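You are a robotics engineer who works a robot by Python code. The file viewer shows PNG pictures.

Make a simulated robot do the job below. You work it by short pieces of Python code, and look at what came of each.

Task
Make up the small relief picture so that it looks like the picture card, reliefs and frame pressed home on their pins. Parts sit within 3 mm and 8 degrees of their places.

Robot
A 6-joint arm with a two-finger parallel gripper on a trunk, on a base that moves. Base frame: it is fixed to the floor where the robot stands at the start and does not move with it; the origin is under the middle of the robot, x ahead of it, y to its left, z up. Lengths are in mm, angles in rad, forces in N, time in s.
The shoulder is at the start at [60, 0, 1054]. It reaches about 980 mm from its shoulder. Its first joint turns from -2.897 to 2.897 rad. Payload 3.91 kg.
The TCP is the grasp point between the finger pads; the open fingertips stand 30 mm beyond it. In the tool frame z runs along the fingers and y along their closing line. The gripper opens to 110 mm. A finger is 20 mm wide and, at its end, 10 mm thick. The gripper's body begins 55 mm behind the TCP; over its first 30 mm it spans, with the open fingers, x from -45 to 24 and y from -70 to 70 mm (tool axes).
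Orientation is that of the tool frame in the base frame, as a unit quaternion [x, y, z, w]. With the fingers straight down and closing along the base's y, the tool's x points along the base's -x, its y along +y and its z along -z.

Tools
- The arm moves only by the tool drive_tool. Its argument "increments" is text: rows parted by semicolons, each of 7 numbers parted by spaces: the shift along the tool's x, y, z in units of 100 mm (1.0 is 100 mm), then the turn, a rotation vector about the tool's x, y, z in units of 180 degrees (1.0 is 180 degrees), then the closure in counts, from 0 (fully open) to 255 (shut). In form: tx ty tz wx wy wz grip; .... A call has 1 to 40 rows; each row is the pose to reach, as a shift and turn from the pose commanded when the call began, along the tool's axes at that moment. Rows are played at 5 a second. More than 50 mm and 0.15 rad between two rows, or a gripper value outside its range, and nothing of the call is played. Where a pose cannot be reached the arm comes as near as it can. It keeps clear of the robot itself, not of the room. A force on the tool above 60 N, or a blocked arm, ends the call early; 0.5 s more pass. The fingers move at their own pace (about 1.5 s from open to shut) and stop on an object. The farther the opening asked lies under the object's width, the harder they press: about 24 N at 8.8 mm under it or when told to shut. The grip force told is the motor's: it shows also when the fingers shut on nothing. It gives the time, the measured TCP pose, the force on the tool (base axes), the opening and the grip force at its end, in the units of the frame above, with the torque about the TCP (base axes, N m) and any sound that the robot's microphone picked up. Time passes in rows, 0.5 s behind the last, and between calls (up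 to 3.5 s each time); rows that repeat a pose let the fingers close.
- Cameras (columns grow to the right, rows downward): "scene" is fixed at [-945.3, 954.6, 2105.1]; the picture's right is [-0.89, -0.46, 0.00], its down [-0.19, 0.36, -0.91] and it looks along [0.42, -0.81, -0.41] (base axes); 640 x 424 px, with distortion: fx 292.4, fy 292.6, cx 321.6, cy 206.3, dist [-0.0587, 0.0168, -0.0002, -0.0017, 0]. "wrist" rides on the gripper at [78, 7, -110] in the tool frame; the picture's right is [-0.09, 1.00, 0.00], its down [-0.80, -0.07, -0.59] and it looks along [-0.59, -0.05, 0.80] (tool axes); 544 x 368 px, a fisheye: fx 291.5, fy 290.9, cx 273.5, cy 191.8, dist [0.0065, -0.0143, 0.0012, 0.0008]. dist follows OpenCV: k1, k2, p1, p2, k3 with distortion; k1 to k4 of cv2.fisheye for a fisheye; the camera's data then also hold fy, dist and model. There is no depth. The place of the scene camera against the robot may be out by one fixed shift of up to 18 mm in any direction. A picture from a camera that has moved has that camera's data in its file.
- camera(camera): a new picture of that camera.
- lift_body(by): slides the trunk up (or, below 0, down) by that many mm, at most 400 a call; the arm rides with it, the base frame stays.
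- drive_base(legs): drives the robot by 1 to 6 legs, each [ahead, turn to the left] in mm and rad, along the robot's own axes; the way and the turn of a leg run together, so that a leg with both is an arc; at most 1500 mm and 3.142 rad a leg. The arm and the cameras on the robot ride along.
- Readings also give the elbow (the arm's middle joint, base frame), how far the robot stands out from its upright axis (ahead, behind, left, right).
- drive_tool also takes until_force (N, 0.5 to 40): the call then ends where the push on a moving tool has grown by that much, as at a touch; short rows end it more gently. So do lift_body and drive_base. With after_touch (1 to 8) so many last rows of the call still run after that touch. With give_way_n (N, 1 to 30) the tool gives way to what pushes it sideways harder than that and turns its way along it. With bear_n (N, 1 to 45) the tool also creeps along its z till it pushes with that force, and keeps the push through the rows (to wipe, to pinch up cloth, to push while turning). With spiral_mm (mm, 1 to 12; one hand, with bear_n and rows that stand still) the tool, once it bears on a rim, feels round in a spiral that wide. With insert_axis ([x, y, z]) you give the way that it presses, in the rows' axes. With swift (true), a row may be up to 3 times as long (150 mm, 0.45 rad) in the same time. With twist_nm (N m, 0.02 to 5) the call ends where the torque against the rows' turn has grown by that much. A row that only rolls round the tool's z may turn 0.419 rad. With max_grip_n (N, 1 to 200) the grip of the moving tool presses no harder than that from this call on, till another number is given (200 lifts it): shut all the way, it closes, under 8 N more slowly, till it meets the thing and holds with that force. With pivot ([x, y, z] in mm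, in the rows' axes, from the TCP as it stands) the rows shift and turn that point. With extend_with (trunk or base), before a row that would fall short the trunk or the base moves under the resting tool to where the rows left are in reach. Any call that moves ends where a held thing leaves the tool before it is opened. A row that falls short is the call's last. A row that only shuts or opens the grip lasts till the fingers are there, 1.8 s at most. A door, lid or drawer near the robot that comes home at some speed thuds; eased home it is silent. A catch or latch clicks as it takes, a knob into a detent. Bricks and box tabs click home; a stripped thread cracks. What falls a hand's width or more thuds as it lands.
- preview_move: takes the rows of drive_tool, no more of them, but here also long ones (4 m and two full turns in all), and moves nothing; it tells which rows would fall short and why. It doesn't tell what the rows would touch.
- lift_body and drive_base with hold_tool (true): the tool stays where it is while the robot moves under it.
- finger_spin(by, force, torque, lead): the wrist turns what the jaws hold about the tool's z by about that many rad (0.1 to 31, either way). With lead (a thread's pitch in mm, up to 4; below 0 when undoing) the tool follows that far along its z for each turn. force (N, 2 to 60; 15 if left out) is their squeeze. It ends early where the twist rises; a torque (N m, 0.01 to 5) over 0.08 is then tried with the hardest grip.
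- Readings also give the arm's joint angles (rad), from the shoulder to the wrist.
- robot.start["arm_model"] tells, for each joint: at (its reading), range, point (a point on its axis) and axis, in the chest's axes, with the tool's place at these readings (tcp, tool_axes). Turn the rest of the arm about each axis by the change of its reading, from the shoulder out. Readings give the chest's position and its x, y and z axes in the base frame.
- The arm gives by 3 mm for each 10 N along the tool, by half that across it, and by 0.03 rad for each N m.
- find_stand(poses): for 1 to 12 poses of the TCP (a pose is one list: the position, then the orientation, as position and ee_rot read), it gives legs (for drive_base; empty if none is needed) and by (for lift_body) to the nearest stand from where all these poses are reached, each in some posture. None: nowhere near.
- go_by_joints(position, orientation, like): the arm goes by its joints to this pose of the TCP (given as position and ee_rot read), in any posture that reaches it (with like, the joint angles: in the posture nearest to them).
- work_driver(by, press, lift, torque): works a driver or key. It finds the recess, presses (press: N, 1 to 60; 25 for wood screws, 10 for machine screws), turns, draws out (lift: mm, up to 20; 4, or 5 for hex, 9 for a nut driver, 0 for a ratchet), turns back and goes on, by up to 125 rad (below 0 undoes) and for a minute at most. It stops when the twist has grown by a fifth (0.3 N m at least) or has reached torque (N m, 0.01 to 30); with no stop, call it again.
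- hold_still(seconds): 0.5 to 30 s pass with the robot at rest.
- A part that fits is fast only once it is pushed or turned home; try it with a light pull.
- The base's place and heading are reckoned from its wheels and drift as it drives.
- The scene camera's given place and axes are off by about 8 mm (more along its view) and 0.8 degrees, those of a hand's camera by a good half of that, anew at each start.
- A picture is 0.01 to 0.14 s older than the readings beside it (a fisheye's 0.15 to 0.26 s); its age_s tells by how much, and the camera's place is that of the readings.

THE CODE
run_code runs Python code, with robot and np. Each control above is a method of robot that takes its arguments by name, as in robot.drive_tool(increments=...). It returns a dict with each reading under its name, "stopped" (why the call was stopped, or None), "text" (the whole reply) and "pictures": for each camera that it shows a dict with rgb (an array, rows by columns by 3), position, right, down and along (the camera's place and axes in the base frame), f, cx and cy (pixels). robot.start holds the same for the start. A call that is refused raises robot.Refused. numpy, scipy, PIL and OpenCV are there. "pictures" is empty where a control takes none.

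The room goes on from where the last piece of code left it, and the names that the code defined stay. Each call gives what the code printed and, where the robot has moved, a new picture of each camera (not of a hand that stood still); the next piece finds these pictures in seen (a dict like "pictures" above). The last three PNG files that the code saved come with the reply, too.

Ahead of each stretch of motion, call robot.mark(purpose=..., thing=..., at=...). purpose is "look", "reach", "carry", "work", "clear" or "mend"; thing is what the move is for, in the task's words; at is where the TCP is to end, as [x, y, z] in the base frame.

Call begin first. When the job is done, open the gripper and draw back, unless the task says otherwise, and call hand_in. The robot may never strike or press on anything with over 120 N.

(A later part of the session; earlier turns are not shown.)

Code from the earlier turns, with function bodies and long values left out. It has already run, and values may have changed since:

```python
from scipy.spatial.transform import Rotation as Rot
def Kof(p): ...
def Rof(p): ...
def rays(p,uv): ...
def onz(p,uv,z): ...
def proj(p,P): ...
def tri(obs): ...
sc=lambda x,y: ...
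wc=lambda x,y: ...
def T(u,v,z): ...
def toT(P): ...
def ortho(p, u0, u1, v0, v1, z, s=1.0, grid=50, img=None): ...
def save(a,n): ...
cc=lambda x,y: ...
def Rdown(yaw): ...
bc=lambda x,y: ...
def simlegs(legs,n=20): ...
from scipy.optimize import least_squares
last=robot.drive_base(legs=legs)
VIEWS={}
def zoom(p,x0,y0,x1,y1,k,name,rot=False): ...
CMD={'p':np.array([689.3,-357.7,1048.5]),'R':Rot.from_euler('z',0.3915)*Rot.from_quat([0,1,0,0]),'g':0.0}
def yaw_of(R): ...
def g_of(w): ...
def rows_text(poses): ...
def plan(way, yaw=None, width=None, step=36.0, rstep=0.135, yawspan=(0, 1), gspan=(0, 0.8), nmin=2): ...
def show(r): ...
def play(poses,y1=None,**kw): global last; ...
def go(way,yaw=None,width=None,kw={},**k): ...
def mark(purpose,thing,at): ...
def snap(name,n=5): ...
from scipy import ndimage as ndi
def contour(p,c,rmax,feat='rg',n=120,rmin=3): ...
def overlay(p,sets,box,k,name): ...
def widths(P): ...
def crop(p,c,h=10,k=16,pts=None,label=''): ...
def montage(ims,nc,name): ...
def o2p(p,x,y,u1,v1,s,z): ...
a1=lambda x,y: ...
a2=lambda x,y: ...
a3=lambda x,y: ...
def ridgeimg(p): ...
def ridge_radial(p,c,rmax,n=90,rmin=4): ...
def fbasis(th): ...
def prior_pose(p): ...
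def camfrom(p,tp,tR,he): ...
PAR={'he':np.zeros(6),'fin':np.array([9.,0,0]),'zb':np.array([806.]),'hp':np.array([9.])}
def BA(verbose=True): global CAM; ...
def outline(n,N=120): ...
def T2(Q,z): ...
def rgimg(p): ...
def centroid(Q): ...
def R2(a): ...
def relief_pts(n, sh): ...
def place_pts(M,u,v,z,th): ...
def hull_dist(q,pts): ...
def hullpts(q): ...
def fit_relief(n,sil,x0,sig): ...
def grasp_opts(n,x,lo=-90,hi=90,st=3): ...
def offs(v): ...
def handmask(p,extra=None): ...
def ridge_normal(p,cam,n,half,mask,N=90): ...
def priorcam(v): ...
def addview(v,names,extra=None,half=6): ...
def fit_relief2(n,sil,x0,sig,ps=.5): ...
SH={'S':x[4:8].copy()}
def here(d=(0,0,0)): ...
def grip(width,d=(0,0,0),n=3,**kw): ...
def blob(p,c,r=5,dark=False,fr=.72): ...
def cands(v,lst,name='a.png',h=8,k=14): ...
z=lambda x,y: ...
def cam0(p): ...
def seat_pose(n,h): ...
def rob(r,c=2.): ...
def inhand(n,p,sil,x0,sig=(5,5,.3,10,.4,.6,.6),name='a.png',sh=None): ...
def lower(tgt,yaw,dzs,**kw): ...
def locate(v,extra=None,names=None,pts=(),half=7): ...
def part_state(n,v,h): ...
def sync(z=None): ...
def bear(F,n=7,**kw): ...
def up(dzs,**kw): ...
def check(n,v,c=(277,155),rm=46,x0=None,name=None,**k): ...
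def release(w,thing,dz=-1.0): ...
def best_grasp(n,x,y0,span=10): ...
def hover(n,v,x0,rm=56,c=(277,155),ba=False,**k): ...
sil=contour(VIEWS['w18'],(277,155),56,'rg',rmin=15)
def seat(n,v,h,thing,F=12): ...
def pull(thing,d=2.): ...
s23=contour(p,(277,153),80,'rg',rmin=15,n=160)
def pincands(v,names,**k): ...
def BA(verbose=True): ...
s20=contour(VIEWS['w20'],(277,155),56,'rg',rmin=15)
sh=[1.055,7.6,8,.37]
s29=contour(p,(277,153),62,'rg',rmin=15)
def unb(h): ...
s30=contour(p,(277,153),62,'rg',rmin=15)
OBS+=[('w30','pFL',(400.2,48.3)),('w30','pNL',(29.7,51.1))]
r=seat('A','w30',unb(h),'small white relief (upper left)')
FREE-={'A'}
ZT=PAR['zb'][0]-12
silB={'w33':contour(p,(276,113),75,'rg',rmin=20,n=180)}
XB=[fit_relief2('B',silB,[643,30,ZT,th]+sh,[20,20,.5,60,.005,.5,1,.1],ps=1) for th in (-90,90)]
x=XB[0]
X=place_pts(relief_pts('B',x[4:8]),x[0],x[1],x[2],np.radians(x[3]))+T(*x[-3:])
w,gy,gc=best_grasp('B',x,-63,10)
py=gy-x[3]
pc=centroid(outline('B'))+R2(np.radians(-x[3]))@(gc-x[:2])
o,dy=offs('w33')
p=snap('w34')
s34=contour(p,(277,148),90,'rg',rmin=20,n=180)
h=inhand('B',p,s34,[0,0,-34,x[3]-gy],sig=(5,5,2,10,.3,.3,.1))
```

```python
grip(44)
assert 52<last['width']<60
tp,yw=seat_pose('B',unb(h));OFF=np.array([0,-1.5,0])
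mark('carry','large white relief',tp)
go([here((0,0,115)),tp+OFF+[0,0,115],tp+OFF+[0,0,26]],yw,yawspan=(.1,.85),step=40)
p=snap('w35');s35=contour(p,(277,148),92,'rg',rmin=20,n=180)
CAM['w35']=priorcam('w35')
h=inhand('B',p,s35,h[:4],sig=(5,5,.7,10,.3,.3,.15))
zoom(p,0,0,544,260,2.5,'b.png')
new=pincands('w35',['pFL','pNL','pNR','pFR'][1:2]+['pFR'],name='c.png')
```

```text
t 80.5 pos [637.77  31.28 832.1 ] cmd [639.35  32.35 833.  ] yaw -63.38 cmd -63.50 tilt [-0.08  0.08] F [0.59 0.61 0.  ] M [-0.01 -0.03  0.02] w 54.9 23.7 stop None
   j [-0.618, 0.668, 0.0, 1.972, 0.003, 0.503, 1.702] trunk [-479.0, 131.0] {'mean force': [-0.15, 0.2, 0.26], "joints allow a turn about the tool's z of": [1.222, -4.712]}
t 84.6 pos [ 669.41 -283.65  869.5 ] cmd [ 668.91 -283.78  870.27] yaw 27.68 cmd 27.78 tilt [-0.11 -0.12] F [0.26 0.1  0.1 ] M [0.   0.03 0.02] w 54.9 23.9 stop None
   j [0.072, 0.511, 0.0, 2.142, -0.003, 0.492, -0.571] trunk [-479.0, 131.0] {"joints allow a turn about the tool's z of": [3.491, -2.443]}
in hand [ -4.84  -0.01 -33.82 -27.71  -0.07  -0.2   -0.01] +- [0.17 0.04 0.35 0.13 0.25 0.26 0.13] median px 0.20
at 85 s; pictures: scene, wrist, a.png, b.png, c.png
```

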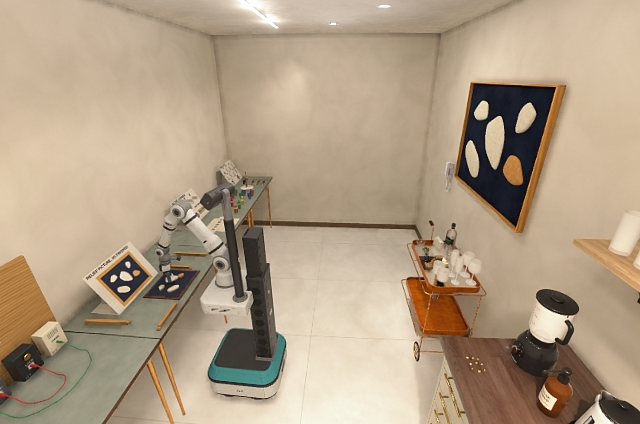

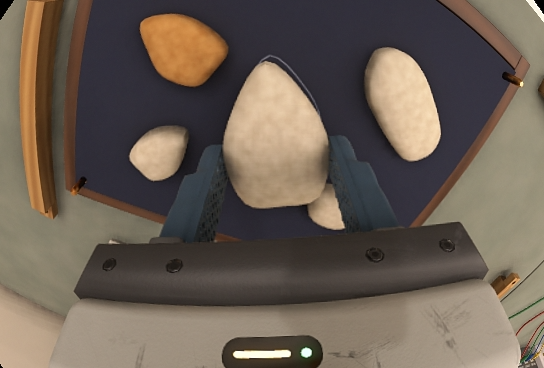

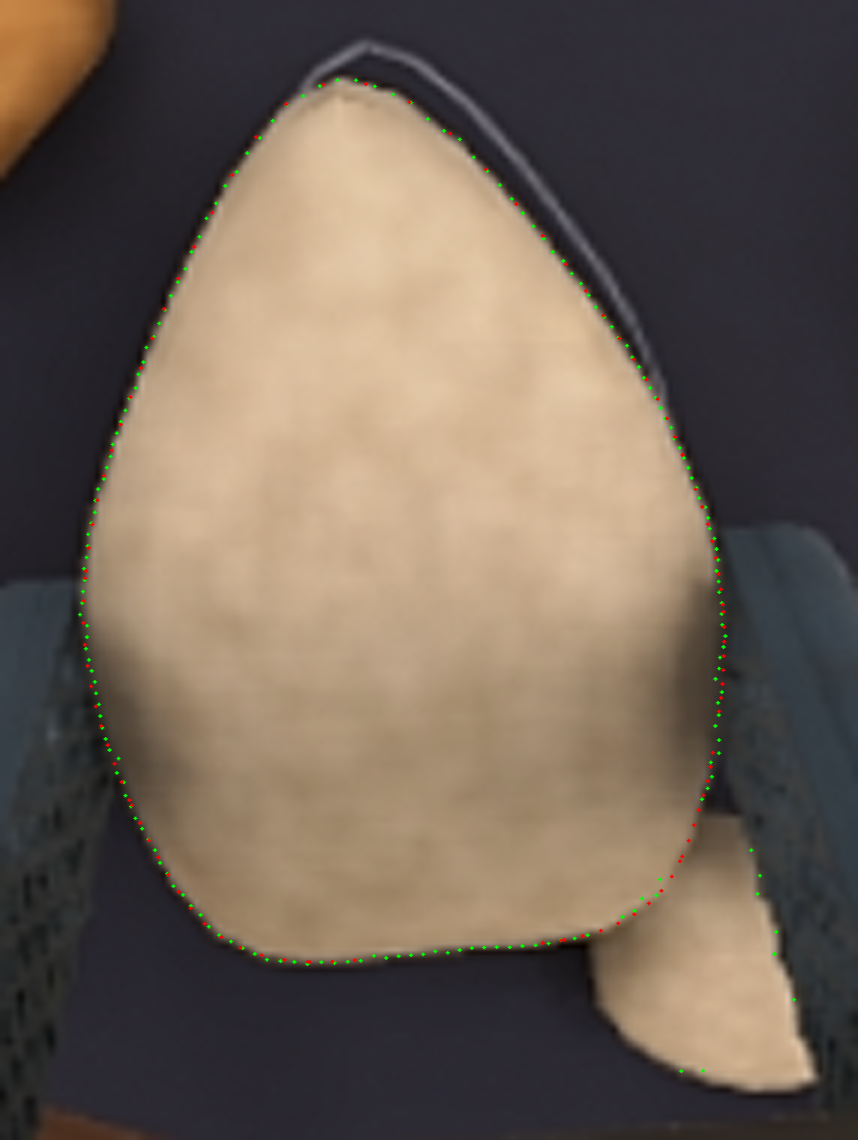

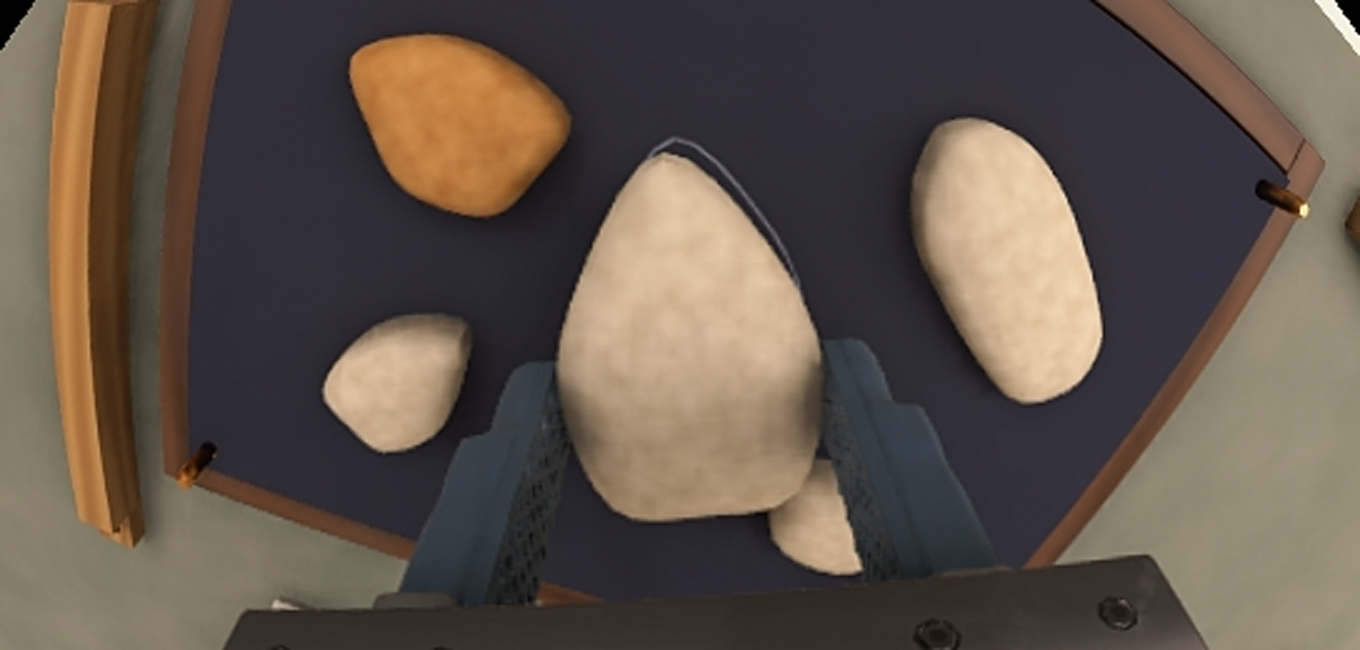

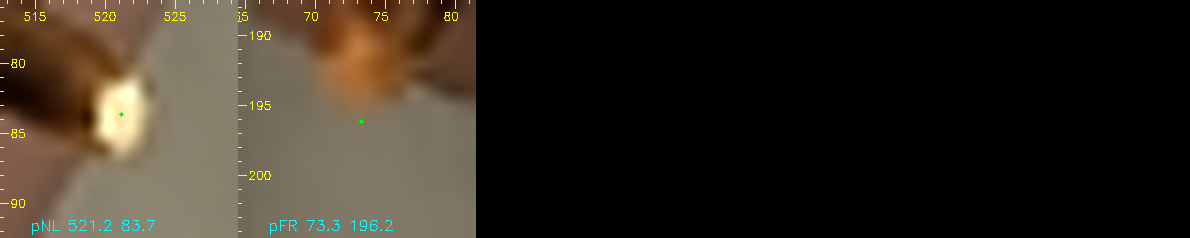

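```python
pts=[('pNL',(521.2,83.7)),('pFR',(73.5,193.6))]
s35i=s35.mean(0)+(s35-s35.mean(0))*.985
locate('w35',s35i[s35i[:,1]<170],'B',pts=pts);part_state('B','w35',unb(h))
print([proj(CAM['w35'],T(*PAR['p_'+n]))[0]-c for n,c in pts])
for n,c,rm in (('O',(184,50),55),('L',(402,104),70),('S',(159,153),40)):
    s_=contour(p,c,rm,'rg',rmin=10);xx=fit_relief(n,{'w35':s_},[*centroid(outline(n)),PAR['zb'][0],0]+sh,[9,9,.05,9,.01,.5,1,.1]);print('   off',xx[:2]-centroid(outline(n)))
```

```text
w35 seen at [ 668.92 -283.49  869.43] yaw 27.80 tilt [-0.01 -0.07] {'B': 14} rms 0.38 sd [0.14 0.23 0.26 3.12 2.19 1.19]
part off its place by [ 0.48 -1.6  25.24] turn 0.09
[array([ 0.01, -0.22]), array([-0.12, -0.13])]
O [ 636.39 -354.17  810.37   -0.15    1.05    7.53    7.82    0.37] +- [0.09 0.13 0.05 0.33 0.   0.43 0.87 0.08] rms px 0.13
   off [ 0.15 -0.48]
L [ 616.68 -218.81  810.37   -0.18    1.05    7.64    8.03    0.35] +- [0.09 0.27 0.05 0.27 0.01 0.44 0.91 0.08] rms px 0.56
   off [0.21 0.63]
S [ 708.19 -351.47  810.37    0.67    1.05    7.5     7.6     0.4 ] +- [0.19 0.1  0.05 0.54 0.01 0.43 0.81 0.09] rms px 0.51
   off [ 1.12 -0.61]
at 85 s; pictures: none, as the robot has not moved
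```

```python
OBS+=[('w35',n,c) for n,c in pts];addview('w35','B',s35i[s35i[:,1]<170],2)
r=seat('B','w35',unb(h),'large white relief')
if r.get('heard')=='snap':
    pull('large white relief')
p=snap('w36');p['nocmd']=True;CAM['w36']=priorcam('w36')
new=pincands('w36',['pNL','pFR'],name='c.png')
h=inhand('B',p,contour(p,(277,148),92,'rg',rmin=20,n=180),h[:4],sig=(5,5,.7,10,.3,.3,.15),name=None)
```

```text
w35 {'B': 14}
t 87.9 pos [ 669.67 -281.8   845.4 ] cmd [ 668.42 -282.23  838.03] yaw 27.68 cmd 27.69 tilt [-0.11 -0.12] F [-0.43 -0.25  1.  ] M [-0.04 -0.01  0.  ] w 54.9 24.0 stop stopped in row 14: the force on the tool changed by as much as was asked; the commanded pose now lies on the row's line, as far along as the tool got
   j [0.068, 0.567, 0.0, 2.143, -0.005, 0.433, -0.564] trunk [-479.0, 131.0] {"joints allow a turn about the tool's z of": [3.491, -2.443], 'heard': 'snap', 'stopped in row 14': "the force on the tool changed by as much as was asked; the commanded pose now lies on the row's line, as far along as the tool got"}
t 88.6 pos [ 667.78 -281.64  847.5 ] cmd [ 668.42 -282.23  847.27] yaw 27.68 cmd 27.69 tilt [-0.11 -0.12] F [-0.64 -1.47 -0.7 ] M [-0.03 -0.01  0.01] w 54.9 24.4 stop None
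   j [0.066, 0.565, 0.0, 2.143, -0.007, 0.436, -0.56] trunk [-479.0, 131.0] {"joints allow a turn about the tool's z of": [3.491, -2.443], 'heard': 'pop'}
in hand [ -4.79   0.04 -33.71 -27.64   0.07  -0.14  -0.02] +- [0.17 0.04 0.34 0.13 0.25 0.26 0.13] median px 0.21
at 89 s; pictures: scene, wrist, c.png
```

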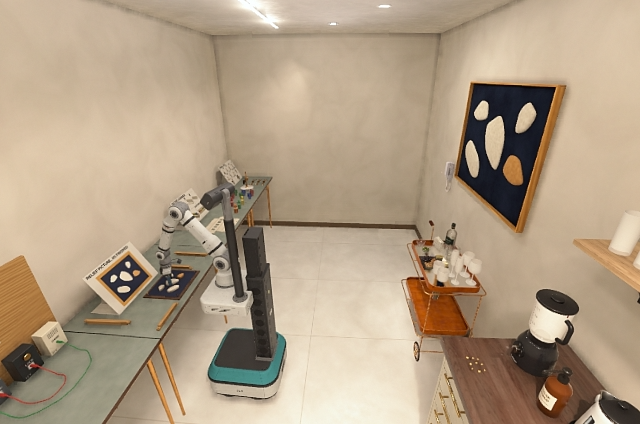

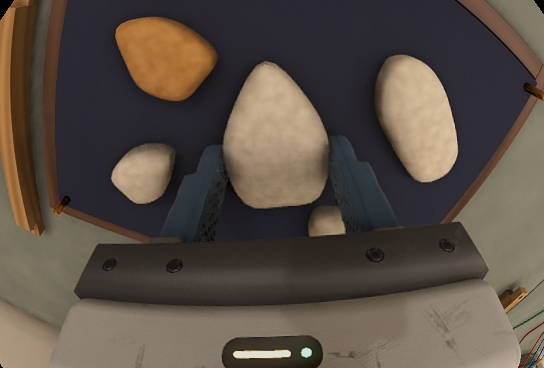

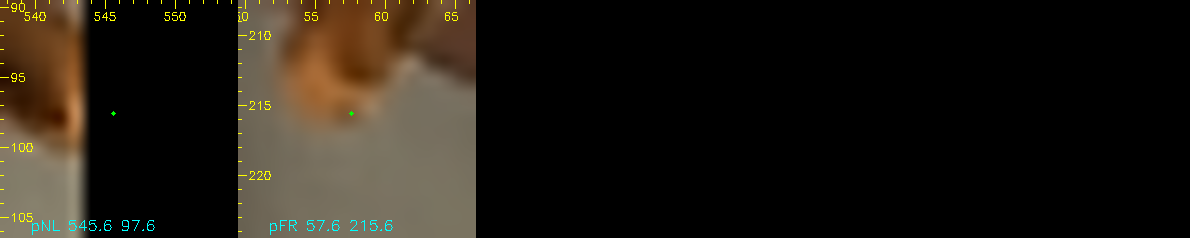

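```python
mark('mend','large white relief: lift clear and press home again',here((0,0,-2)))
r=up([3,6,8,8,5,2])
mark('work','press the large white relief home on its pins',here((0,0,-4)))
r=up([-1.5,-3,-4.5,-6,-7.5,-9,-10.5,-12,-13.5],until_force=17);sync()
if r.get('heard')=='snap':
    pull('large white relief',1.2);print(robot.hold_still(seconds=.5)['text']) if abs(last['wrist_force'][2])<1.5 else None
p=snap('w37');p['nocmd']=True;CAM['w37']=priorcam('w37')
h=inhand('B',p,contour(p,(277,148),92,'rg',rmin=20,n=180),h[:4],sig=(5,5,.7,10,.3,.3,.15),name=None)
```

```text
t 90.0 pos [ 668.72 -279.97  849.  ] cmd [ 668.42 -282.23  849.27] yaw 27.68 cmd 27.69 tilt [-0.11 -0.12] F [ 0.59 -0.15 -0.4 ] M [-0.02 -0.05 -0.02] w 54.9 24.1 stop None
   j [0.066, 0.559, 0.0, 2.145, -0.005, 0.44, -0.564] trunk [-479.0, 131.0] {"joints allow a turn about the tool's z of": [3.491, -2.443]}
t 92.2 pos [ 667.73 -282.27  843.2 ] cmd [ 668.42 -282.23  835.77] yaw 27.68 cmd 27.69 tilt [-0.11 -0.12] F [ 0.16 -1.38 -0.8 ] M [-0.06  0.01  0.03] w 54.9 24.0 stop stopped in row 8: the force on the tool changed by as much as was asked; the commanded pose now lies on the row's line, as far along as the tool got
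   j [0.066, 0.569, 0.0, 2.143, -0.007, 0.433, -0.562] trunk [-479.0, 131.0] {"joints allow a turn about the tool's z of": [3.491, -2.443], 'heard': 'snap', 'stopped in row 8': "the force on the tool changed by as much as was asked; the commanded pose now lies on the row's line, as far along as the tool got"}
t 92.9 pos [ 667.5  -282.28  843.3 ] cmd [ 668.42 -282.23  844.64] yaw 27.68 cmd 27.69 tilt [-0.11 -0.12] F [ 2.6  -0.04 -2.4 ] M [-0.03  0.03  0.04] w 54.9 24.0 stop None
   j [0.066, 0.567, 0.0, 2.145, -0.007, 0.431, -0.564] trunk [-479.0, 131.0] {"joints allow a turn about the tool's z of": [3.491, -2.443]}
in hand [ -4.84  -0.01 -33.65 -27.68  -0.    -0.09  -0.01] +- [0.17 0.04 0.34 0.13 0.25 0.26 0.13] median px 0.19
at 93 s; pictures: scene, wrist
```

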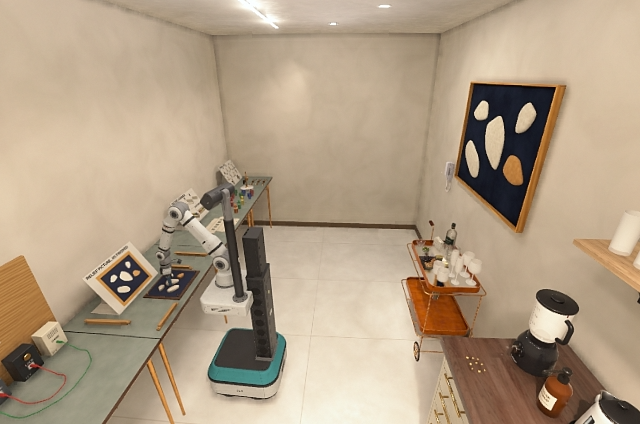

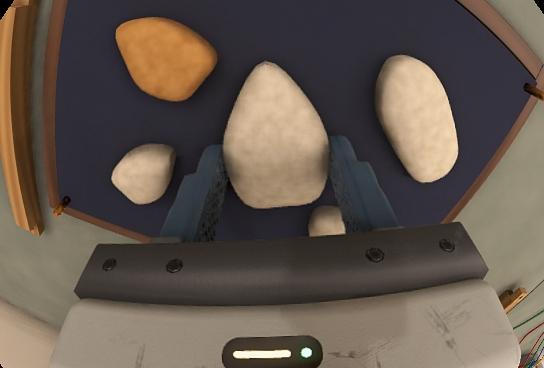

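```python
FREE-={'B'}
BA(False);ZT=PAR['zb'][0]-12
print({k:PAR[k] for k in ('he','zb','hc','p_pFL','p_pNL','p_pFR','p_pNR','p_SH','p_LH')})
for v in ('w15','w16','w21','w22','w27','w28','w33','w34'): CAM[v]=priorcam(v)
H1=[('w23',(471.5,159.5),4),('w24',(457,200),4),('w27',(389,88),6),('w28',(423,123),7)]
H2=[('w33',(413,101),6),('w34',(459,142),7)]
H3=[('w2',(429.5,181),3),('w15',(132.5,126),6),('w16',(95,164),7),('w21',(126,158),5),('w22',(96,207),6)]
for Hs,zz in ((H1,ZT+10),(H2,ZT+20),(H3,ZT+20)):
    ob=[(CAM[v],blob(VIEWS[v],c,r,True)) for v,c,r in Hs];X,e=tri(ob);print(toT(X),e,[toT(onz(c,q,zz)[0]) for c,q in ob])
def tex(v,box,s=1.5):
    p=VIEWS[v];o=ortho(CAM[v],*box,ZT,s,grid=0).astype(float);m=ortho(CAM[v],*box,ZT,s,grid=0,img=(~handmask(p)).astype(np.uint8)*255)>250
    m&=(np.abs(o[...,0]-o[...,1])<14)&(o[...,1]-o[...,2]>8);m=ndi.binary_erosion(m,iterations=int(10*s))
    g=np.log(o.sum(2)+1);nb=lambda sg:ndi.gaussian_filter(g*m,sg*s)/(ndi.gaussian_filter(m*1.,sg*s)+1e-9)
    return (nb(.8)-nb(5))*m,m
box=(520,780,-80,140)
ims=[np.clip(128+tex(v,box,2)[0]*5000,0,255).astype(np.uint8) for v in ('w33','w34','w27')];montage(ims,3,'a.png')
save(ortho(CAM['w28'],505,560,-115,-40,ZT+10,10,grid=10),'b.png')
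save(ortho(CAM['w33'],480,1000,-120,200,ZT+20,2),'c.png')
```

```text
{'v_w23': 1.0, 'v_w29': 1.1, 'v_w3': 1.6, 'v_w4': 1.1, 'v_w6': 1.0, 'o_A': 0.3, 'o_B': 0.4, 'o_L': 0.4, 'o_O': 0.3, 'o_S': 0.3}
{'he': array([-0.8 , -1.68,  0.86,  0.54,  3.06, -1.17]), 'zb': array([810.63]), 'hc': array([18.88]), 'p_pFL': array([ 757.41, -154.65,  829.52]), 'p_pNL': array([ 554.01, -156.82,  829.52]), 'p_pFR': array([ 760.1 , -412.55,  829.49]), 'p_pNR': array([ 557.09, -415.26,  829.5 ]), 'p_SH': array([ 616.95, -466.18,  809.2 ]), 'p_LH': array([ 572.35, -638.93,  820.62])}
[528.63 -93.98 810.07] [array([-0.2,  0.1]), array([-0.2,  0.2]), array([1.6, 0.5]), array([-1.2, -0.8])] [array([527.8 , -92.45, 808.63]), array([528.05, -92.39, 808.63]), array([529.29, -93.87, 808.63]), array([526.95, -92.99, 808.63])]
[719.13  87.17 821.71] [array([ 0.1, -0.1]), array([-0.2,  0.2])] [array([720.97,  86.8 , 818.63]), array([721.97,  86.88, 818.63])]
[ 830.89 -641.75  821.43] [array([-0. ,  0.5]), array([-0.4, -0.2]), array([1.5, 0.2]), array([0.5, 0.2]), array([-0.5, -0.2])] [array([ 832.72, -642.67,  818.63]), array([ 832.69, -642.29,  818.63]), array([ 833.76, -643.96,  818.63]), array([ 830.5 , -644.26,  818.63]), array([ 831.4 , -645.03,  818.63])]
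at 93 s; pictures: a.png, b.png, c.png
```

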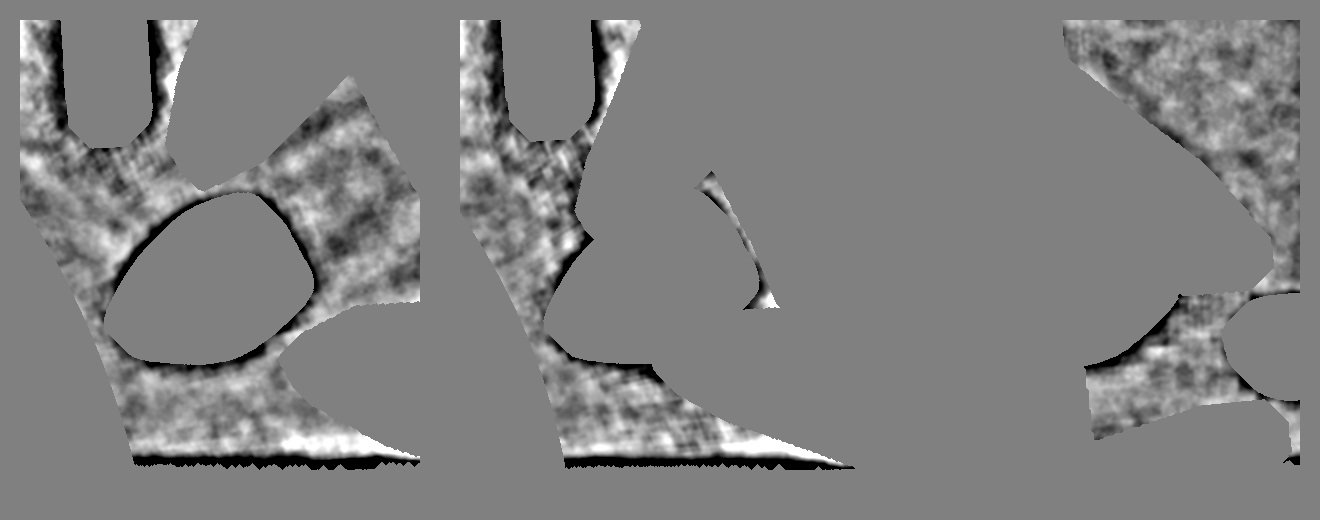

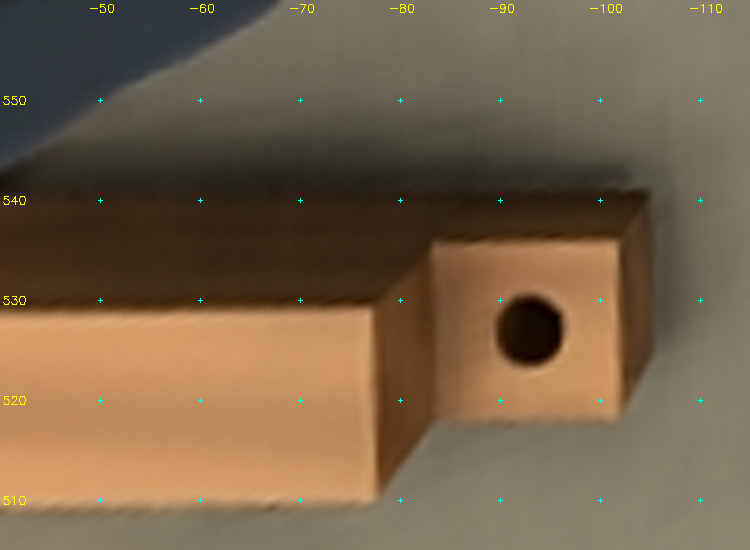

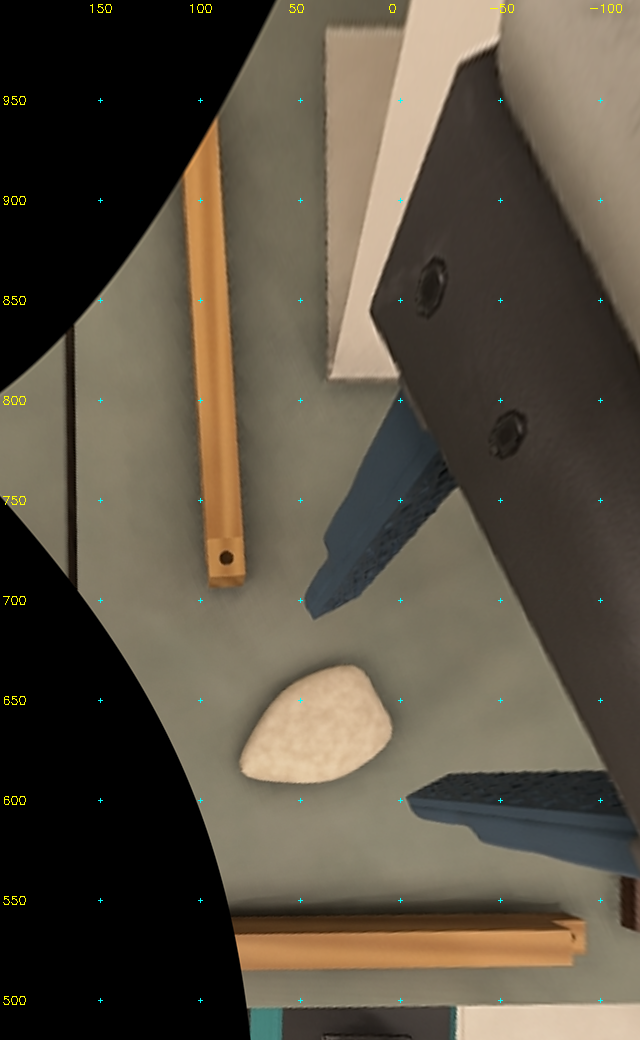

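```python
release(66,'large white relief',-.5)
mark('reach','left short frame bar',(528.4,-22.4,839))
go([here((0,0,85)),(540,-60,945),(528.4,-22.4,875)],90,42,yawspan=(.15,1),gspan=(.25,.9))
p=snap('w38');CAM['w38']=priorcam('w38')
save(ortho(CAM['w38'],490,570,-120,90,ZT+22,6,grid=10),'a.png')
```

```text
t 93.9 pos [ 668.33 -282.64  845.6 ] cmd [ 668.42 -282.23  844.14] yaw 27.68 cmd 27.69 tilt [-0.11 -0.12] F [-0.51 -0.43 -0.2 ] M [-0.02 -0.    0.03] w 65.9 0.1 stop None
   j [0.068, 0.565, 0.0, 2.147, -0.005, 0.433, -0.564] trunk [-479.0, 131.0] {"joints allow a turn about the tool's z of": [3.491, -2.443]}
t 96.9 pos [528.41 -22.36 876.4 ] cmd [528.4 -22.4 875. ] yaw 89.76 cmd 90.00 tilt [-0.29 -0.19] F [-0.54  0.02 -0.6 ] M [ 0.04 -0.02 -0.03] w 42.1 0.0 stop None
   j [-0.665, 0.398, 0.0, 2.344, 0.003, 0.403, -0.925] trunk [-479.0, 131.0] {"joints allow a turn about the tool's z of": [3.84, -2.094]}
at 97 s; pictures: scene, wrist, a.png
```

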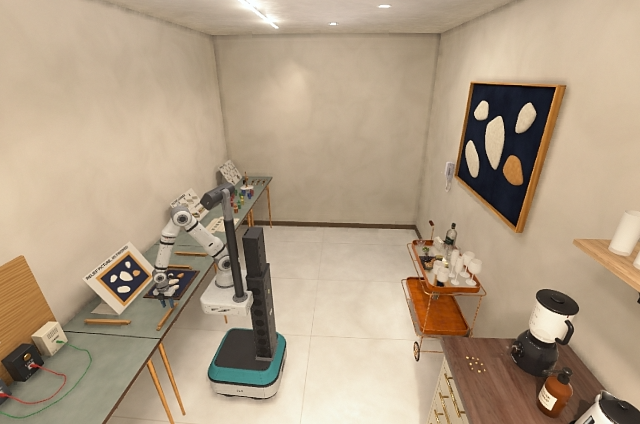

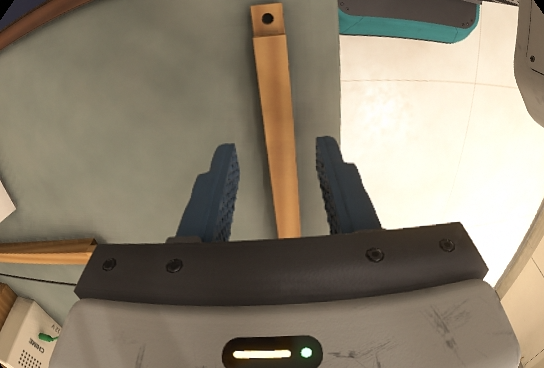

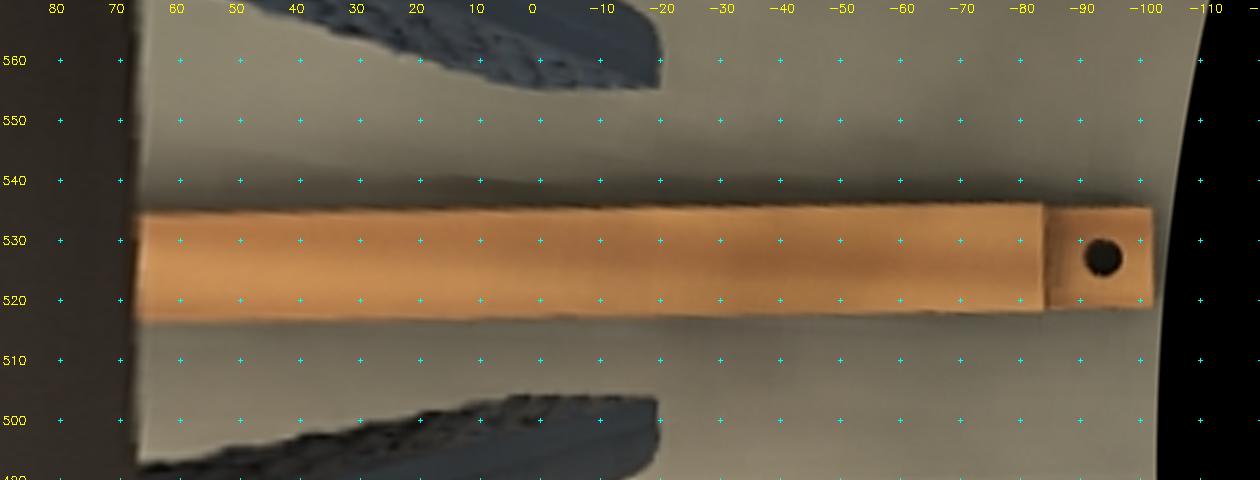

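```python
def barpose(p,zbase,hole_h,hc,name='a.png',u0=-56,u1=36):
    c=cam0(p);zt=zbase+22;s=10
    im=p['rgb'].astype(np.float32);F=im[...,0]-.7*im[...,2]-.0*im[...,1]
    o=ortho(c,u0,u1,-20,20,zt,s,grid=0,img=F);o=ndi.gaussian_filter(o,(8,2));g=np.gradient(o,axis=1)
    rows=np.arange(10,o.shape[0]-10,10);us=u1-(rows+.5)/s
    vl=20-(np.argmax(g[rows,:170],1)+.5)/s;vr=20-(230+np.argmin(g[rows,230:],1)+.5)/s
    f=lambda v:least_squares(lambda x:x[0]+x[1]*us-v,[np.median(v),0],loss='cauchy',f_scale=.15).x
    l,r=f(vl),f(vr);q=blob(p,hc,9,True);H=toT(onz(c,q,zbase+hole_h)[0])
    mid=(l+r)/2;a=np.degrees(np.arctan(mid[1]))
    print('bar: edges',l[0].round(2),r[0].round(2),'width %.2f'%(l[0]-r[0]),'angles',np.degrees([l[1],r[1]]),'hole',H,'line at hole %.2f'%(mid[0]+mid[1]*H[0]))
    if name: overlay(p,[proj(c,T2(np.c_[us,vl],zt)),proj(c,T2(np.c_[us,vr],zt)),[q]],(200,0,350,245),5,name)
    return dict(H=H,v0=mid[0],a=a,z=zbase,q=q)
zb_=ZT-toT(CAM['w38']['tp'])[2]
b=barpose(p,zb_,11,(267.5,18.5),name=None)
def bar_grasp(b,v,zc,hole=72):
    y=yaw_of(CAM[v]['tR']);du=b['H'][0]+hole;d=R2(y)@[du,b['v0']+np.radians(b['a'])*du];t=here((*d,0));t[2]=zc;return t,np.degrees(CMD['yaw'])+b['a']
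t,gy=bar_grasp(b,'w38',839);print(t,gy)
go([t],gy,32)
grip(7)
p=snap('w39');b=barpose(p,-40,11,(267,19))
```

```text
bar: edges 11.07 -6.83 width 17.90 angles [0.82 0.88] hole [-71.11   1.05 -66.5 ] line at hole 1.06
[526.27 -21.51 839.  ] 90.85163374780105
t 97.8 pos [525.65 -20.18 840.7 ] cmd [526.27 -21.51 839.  ] yaw 90.49 cmd 90.85 tilt [-0.16  0.03] F [-0.19 -0.68 -0.2 ] M [0.01 0.01 0.03] w 31.8 0.0 stop None
   j [-0.672, 0.49, 0.0, 2.351, 0.005, 0.302, -0.932] trunk [-479.0, 131.0] {"joints allow a turn about the tool's z of": [3.84, -2.094]}
t 98.9 pos [525.84 -20.26 840.7 ] cmd [526.27 -21.51 839.  ] yaw 90.74 cmd 90.85 tilt [-0.1  -0.06] F [ 0.69  0.57 -0.2 ] M [-0.02 -0.01 -0.01] w 17.0 21.4 stop None
   j [-0.674, 0.492, 0.0, 2.351, 0.002, 0.302, -0.93] trunk [-479.0, 131.0] {'mean force': [-0.07, 0.1, 0.18], "joints allow a turn about the tool's z of": [3.84, -2.094]}
bar: edges 8.98 -8.64 width 17.61 angles [ 0.03 -0.07] hole [-72.8   0.3 -29. ] line at hole 0.20
at 99 s; pictures: scene, wrist, a.png
```

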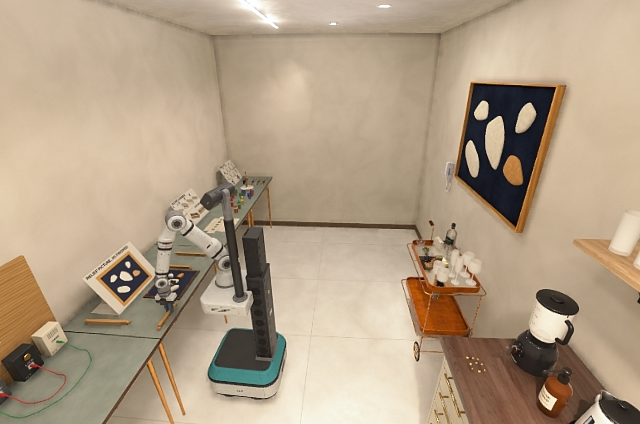

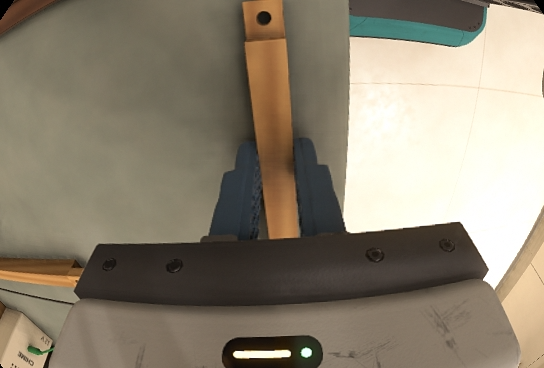

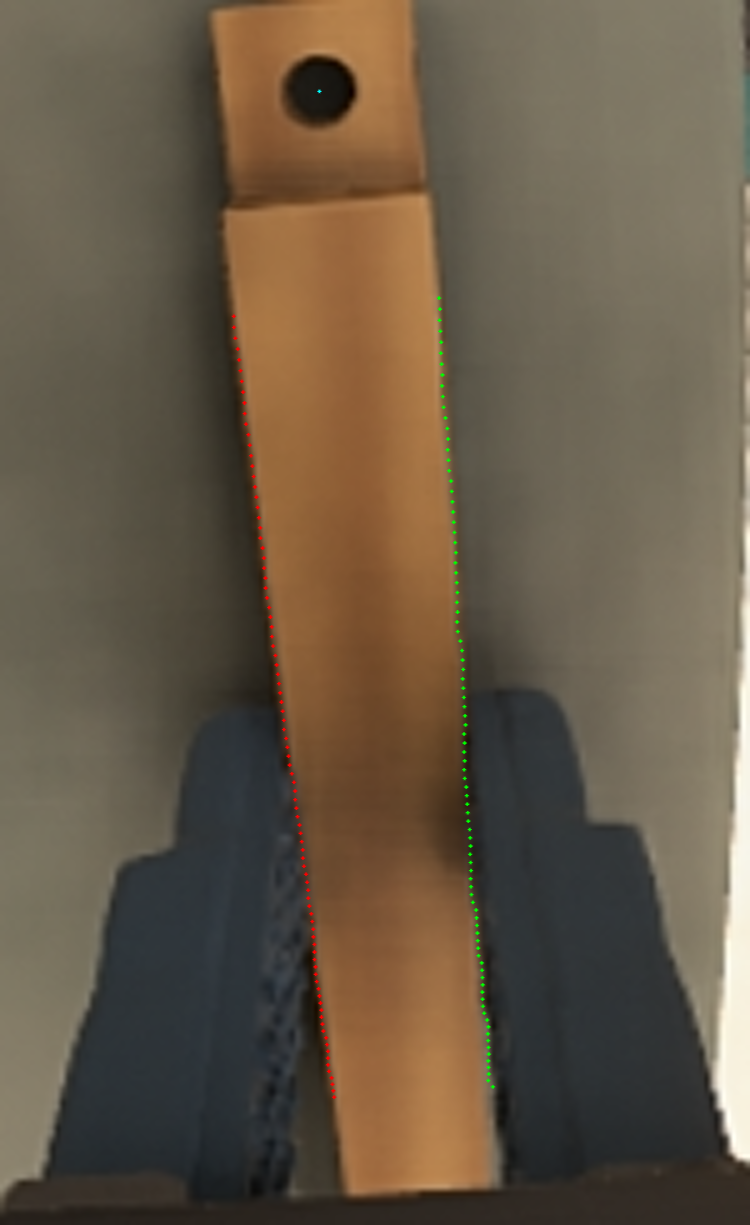

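```python
def bar_seat_pose(b,near,far):
    a,f=PAR['p_'+near][:2],PAR['p_'+far][:2];d=f-a;yaw=np.degrees(np.arctan2(d[1],d[0]))-b['a']
    return np.r_[a-R2(np.radians(yaw))@b['H'][:2],PAR['zb'][0]-b['z']],yaw
b=barpose(p,-41,11,(264,18),name=None)
tp,yw=bar_seat_pose(b,'pNL','pFL');print(tp,yw);OFF=np.array([0,-1,0])
mark('carry','left short frame bar',tp)
CMD['g']=255
go([here((0,0,85)),tp+OFF+[0,0,85],tp+OFF+[0,0,28]],yw,yawspan=(.15,.88))
p=snap('w40');CAM['w40']=priorcam('w40');b2=barpose(p,-41,11,(264,18),name=None)
zoom(p,0,0,544,260,2.5,'a.png');zoom(p,225,0,305,50,14,'b.png')
print({n:proj(CAM['w40'],T(*PAR['p_'+n]))[0] for n in ('pNL','pNR','pFL','pFR')})
```

```text
bar: edges 8.97 -8.75 width 17.72 angles [-0.04 -0.07] hole [-72.77   0.26 -30.  ] line at hole 0.19
[ 626.78 -156.22  851.63] 0.6699158093647679
t 103.0 pos [ 625.12 -156.55  881.3 ] cmd [ 626.78 -157.22  879.63] yaw 0.74 cmd 0.67 tilt [-0.11  0.02] F [-1.01  0.44 -1.3 ] M [-0.01  0.02 -0.01] w 17.0 22.3 stop None
   j [-0.236, 0.436, 0.0, 2.244, 0.003, 0.463, 0.201] trunk [-479.0, 131.0] {"joints allow a turn about the tool's z of": [2.793, -3.142]}
bar: edges 8.97 -8.83 width 17.80 angles [-0.04 -0.1 ] hole [-73.01   0.31 -30.  ] line at hole 0.16
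{'pNL': array([265.86,  17.25]), 'pNR': array([-26.72, 108.3 ]), 'pFL': array([288.33, 273.66]), 'pFR': array([ 61.66, 270.15])}
at 103 s; pictures: scene, wrist, a.png, b.png
```

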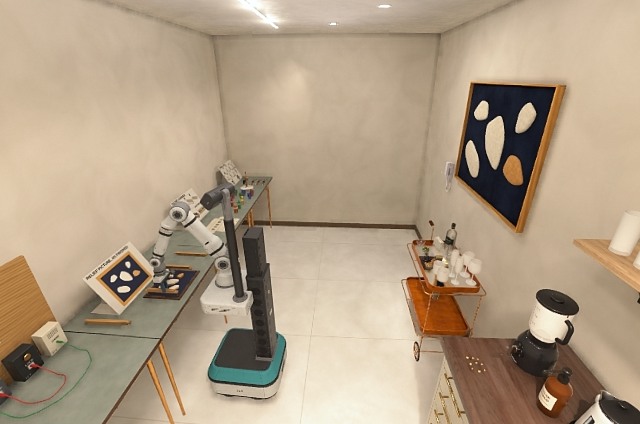

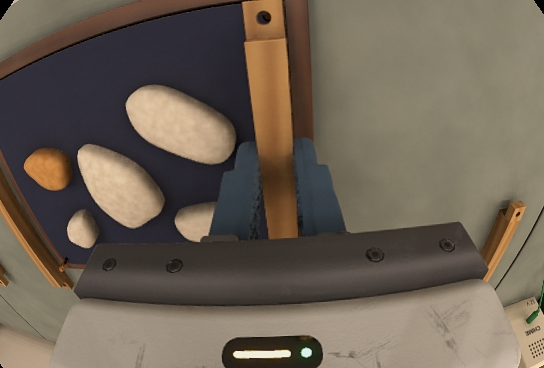

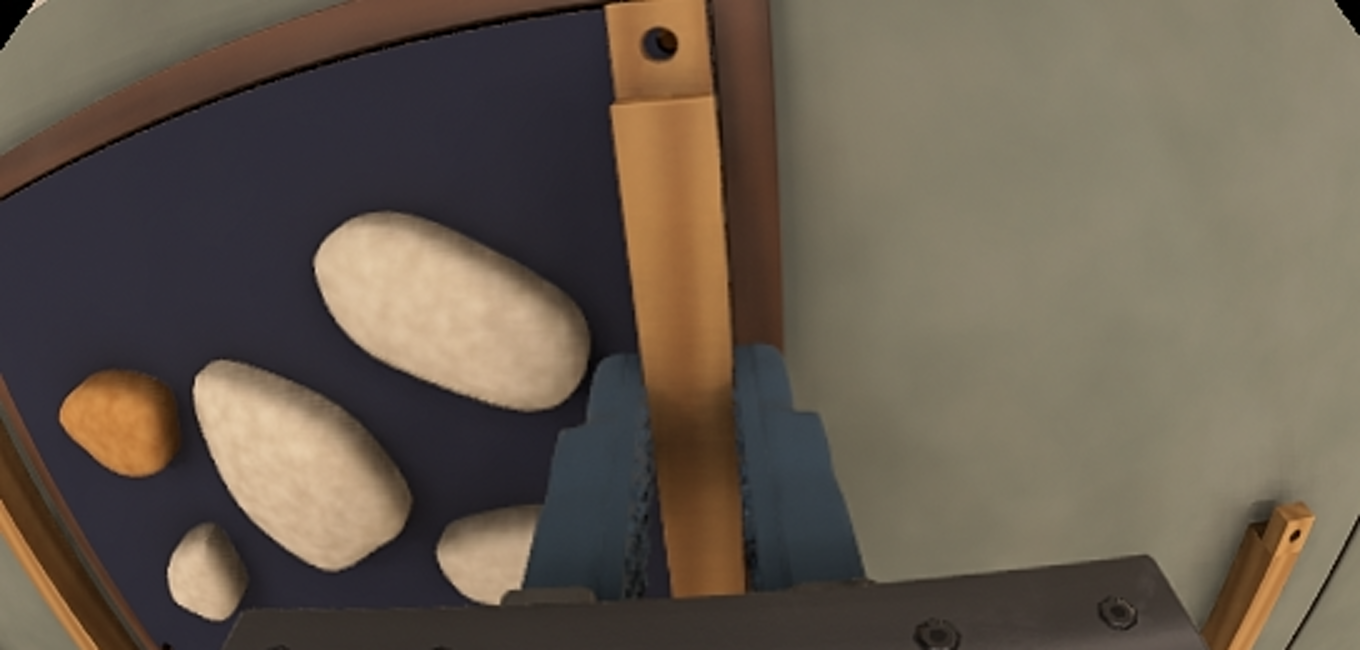

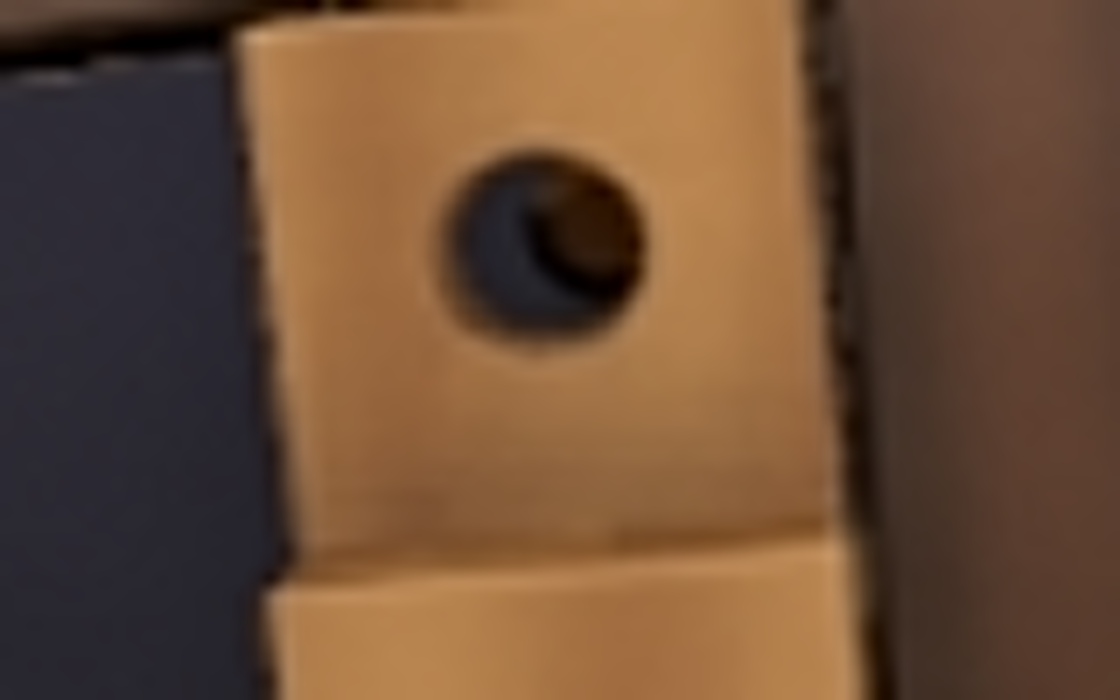

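```python
def sil_near(p,q,half,mask):
    im=p['rgb'].astype(float);F=ndi.gaussian_filter(im[...,0]-im[...,2]*.6,.6)
    h=hullpts(q);h=np.vstack([h,h[:1]]);L=np.r_[0,np.cumsum(np.linalg.norm(np.diff(h,axis=0),axis=1))];t=np.linspace(0,L[-1],60,endpoint=False)
    a=np.c_[np.interp(t,L,h[:,0]),np.interp(t,L,h[:,1])];tt=np.roll(a,-1,0)-np.roll(a,1,0);tt/=np.linalg.norm(tt,axis=1)[:,None];nn=np.c_[tt[:,1],-tt[:,0]]
    rs=np.arange(-half,half+.01,.1);out=[]
    for c,d in zip(a,nn):
        x=c[0]+rs*d[0];y=c[1]+rs*d[1]
        if ndi.map_coordinates(mask*1.,[y,x],order=0,cval=1).max()>0: continue
        f=ndi.map_coordinates(F,[y,x],order=3,prefilter=False);g=np.gradient(f);i=np.argmin(g)
        if g[i]<-.5 and 0<i<len(rs)-1 and f[-1]<30: out.append((x[i],y[i]))
    return np.array(out).reshape(-1,2)
LM={n:place_pts(relief_pts(n,sh),*centroid(outline(n)),PAR['zb'][0],0) for n in 'OSLAB'}
have={'w18':('S',sil),'w23':('SO',s23),'w24':('SO',s23),'w29':('L',s29),'w30':('L',s30),'w35':('SOLA',s35)}
have['w18']=('S',s20)
data=[(v,n,sil_near(VIEWS[v],proj(CAM[v],LM[n]),4,handmask(VIEWS[v],e))) for v,(ns,e) in have.items() for n in ns]
print([(v,n,len(q)) for v,n,q in data])
def mk(x): return {n:place_pts(relief_pts(n,x[:4]),*(centroid(outline(n))+x[5+3*i:7+3*i]),PAR['zb'][0],np.radians(x[7+3*i])) for i,n in enumerate('OSLAB')}
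def res(x):
    M=mk(x);return np.concatenate([rob((hull_dist(proj(CAM[v],M[n]),q)-x[4])/.4) for v,n,q in data if len(q)]+[(x[:4]-sh)/[.03,3,3,.2],x[4:5],x[5:]/.2])
r=least_squares(res,np.r_[sh,np.zeros(16)]);print(r.x,np.sqrt(np.mean(r.fun**2))*.4);LM=mk(r.x);EB=r.x[4];SHF=r.x[:4]
def locate2(v,extra=None,pts=(),names='OSLAB'):
    p=VIEWS[v];tp0,R0=prior_pose(p);m=handmask(p,extra);x=np.zeros(6)
    mkc=lambda x:camfrom(p,tp0+x[:3],Rot.from_rotvec(x[3:]*1e-3)*R0,PAR['he'])
    for hf in (6,3):
        S={n:sil_near(p,proj(mkc(x),LM[n]),hf,m) for n in names};S={n:q for n,q in S.items() if len(q)>6}
        def res(x,c_):
            c=mkc(x);out=[x[:3]/1.5,x[3:]/3.5]+[rob((hull_dist(proj(c,LM[n]),q)-EB)/.8,c_) for n,q in S.items()]
            for X,q in pts: out.append(rob((proj(c,T(*(PAR['p_'+X] if isinstance(X,str) else X)))[0]-q)/.35,c_))
            return np.concatenate(out)
        for c_ in (6,1): r=least_squares(res,x,args=(c_,));x=r.x
    CAM[v]=c=mkc(x)
    print(v,'seen at',toT(c['tp']),'yaw %.2f'%np.degrees(yaw_of(c['tR'])),'tilt',np.degrees(toT(c['tR'].apply([0,0,1]))[:2]),{n:len(q) for n,q in S.items()},'rms %.2f'%np.sqrt(np.mean(r.fun**2)),'sd',np.sqrt(np.diag(np.linalg.inv(r.jac.T@r.jac))))
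def barmask(p,b): return proj(cam0(p),T2([[u,v] for u in np.linspace(-82,70,12) for v in (-10,10)],b['z']+22))
def bar_state(v,b,near,far):
    c=CAM[v];Rr=c['tR']*Rdown(0).inv();L=np.linalg.norm((PAR['p_'+far]-PAR['p_'+near])[:2]);a=np.radians(b['a'])
    for n,d in ((near,0),(far,L)):
        P=toT(c['tp']+Rr.apply(T(b['H'][0]+d*np.cos(a),b['H'][1]+d*np.sin(a),b['z'])));print(n,'hole off by',P-np.r_[PAR['p_'+n][:2],PAR['zb'][0]])
b=dict(b2,H=b['H'])
locate2('w40',barmask(p,b));bar_state('w40',b,'pNL','pFL');print(proj(CAM['w40'],T(*PAR['p_pNL'])))
locate2('w40',barmask(p,b),pts=[('pNL',(266.8,15.4))]);bar_state('w40',b,'pNL','pFL')
montage([ortho(CAM[v],525,790,-180,-120,PAR['zb'][0],5,grid=10) for v in ('w40','w29','w30','w23')],4,'a.png')
```

```text
[('w18', 'S', 44), ('w23', 'S', 60), ('w23', 'O', 21), ('w24', 'S', 59), ('w24', 'O', 30), ('w29', 'L', 60), ('w30', 'L', 60), ('w35', 'S', 50), ('w35', 'O', 60), ('w35', 'L', 60), ('w35', 'A', 0)]
[ 1.05  9.42  5.96  0.28 -0.28 -0.03 -0.07 -0.28  0.31  0.05 -0.05  0.16  0.04 -0.24  0.    0.    0.    0.    0.    0.  ] 0.26671225261247034
w40 seen at [ 627.05 -157.4   879.79] yaw 0.84 tilt [-0.06  0.21] {'O': 60, 'S': 44, 'L': 53, 'A': 15, 'B': 60} rms 0.30 sd [0.23 0.24 0.43 2.03 2.21 1.27]
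pNL hole off by [ 0.23 -1.24 28.23]
pFL hole off by [ 0.22 -0.7  28.03]
[[266.99  15.88]]
w40 seen at [ 627.18 -157.36  879.72] yaw 0.80 tilt [-0.08  0.19] {'O': 60, 'S': 44, 'L': 53, 'A': 15, 'B': 60} rms 0.31 sd [0.19 0.16 0.38 1.89 2.1  0.9 ]
pNL hole off by [ 0.35 -1.16 28.19]
pFL hole off by [ 0.34 -0.76 27.91]
at 103 s; pictures: a.png
```

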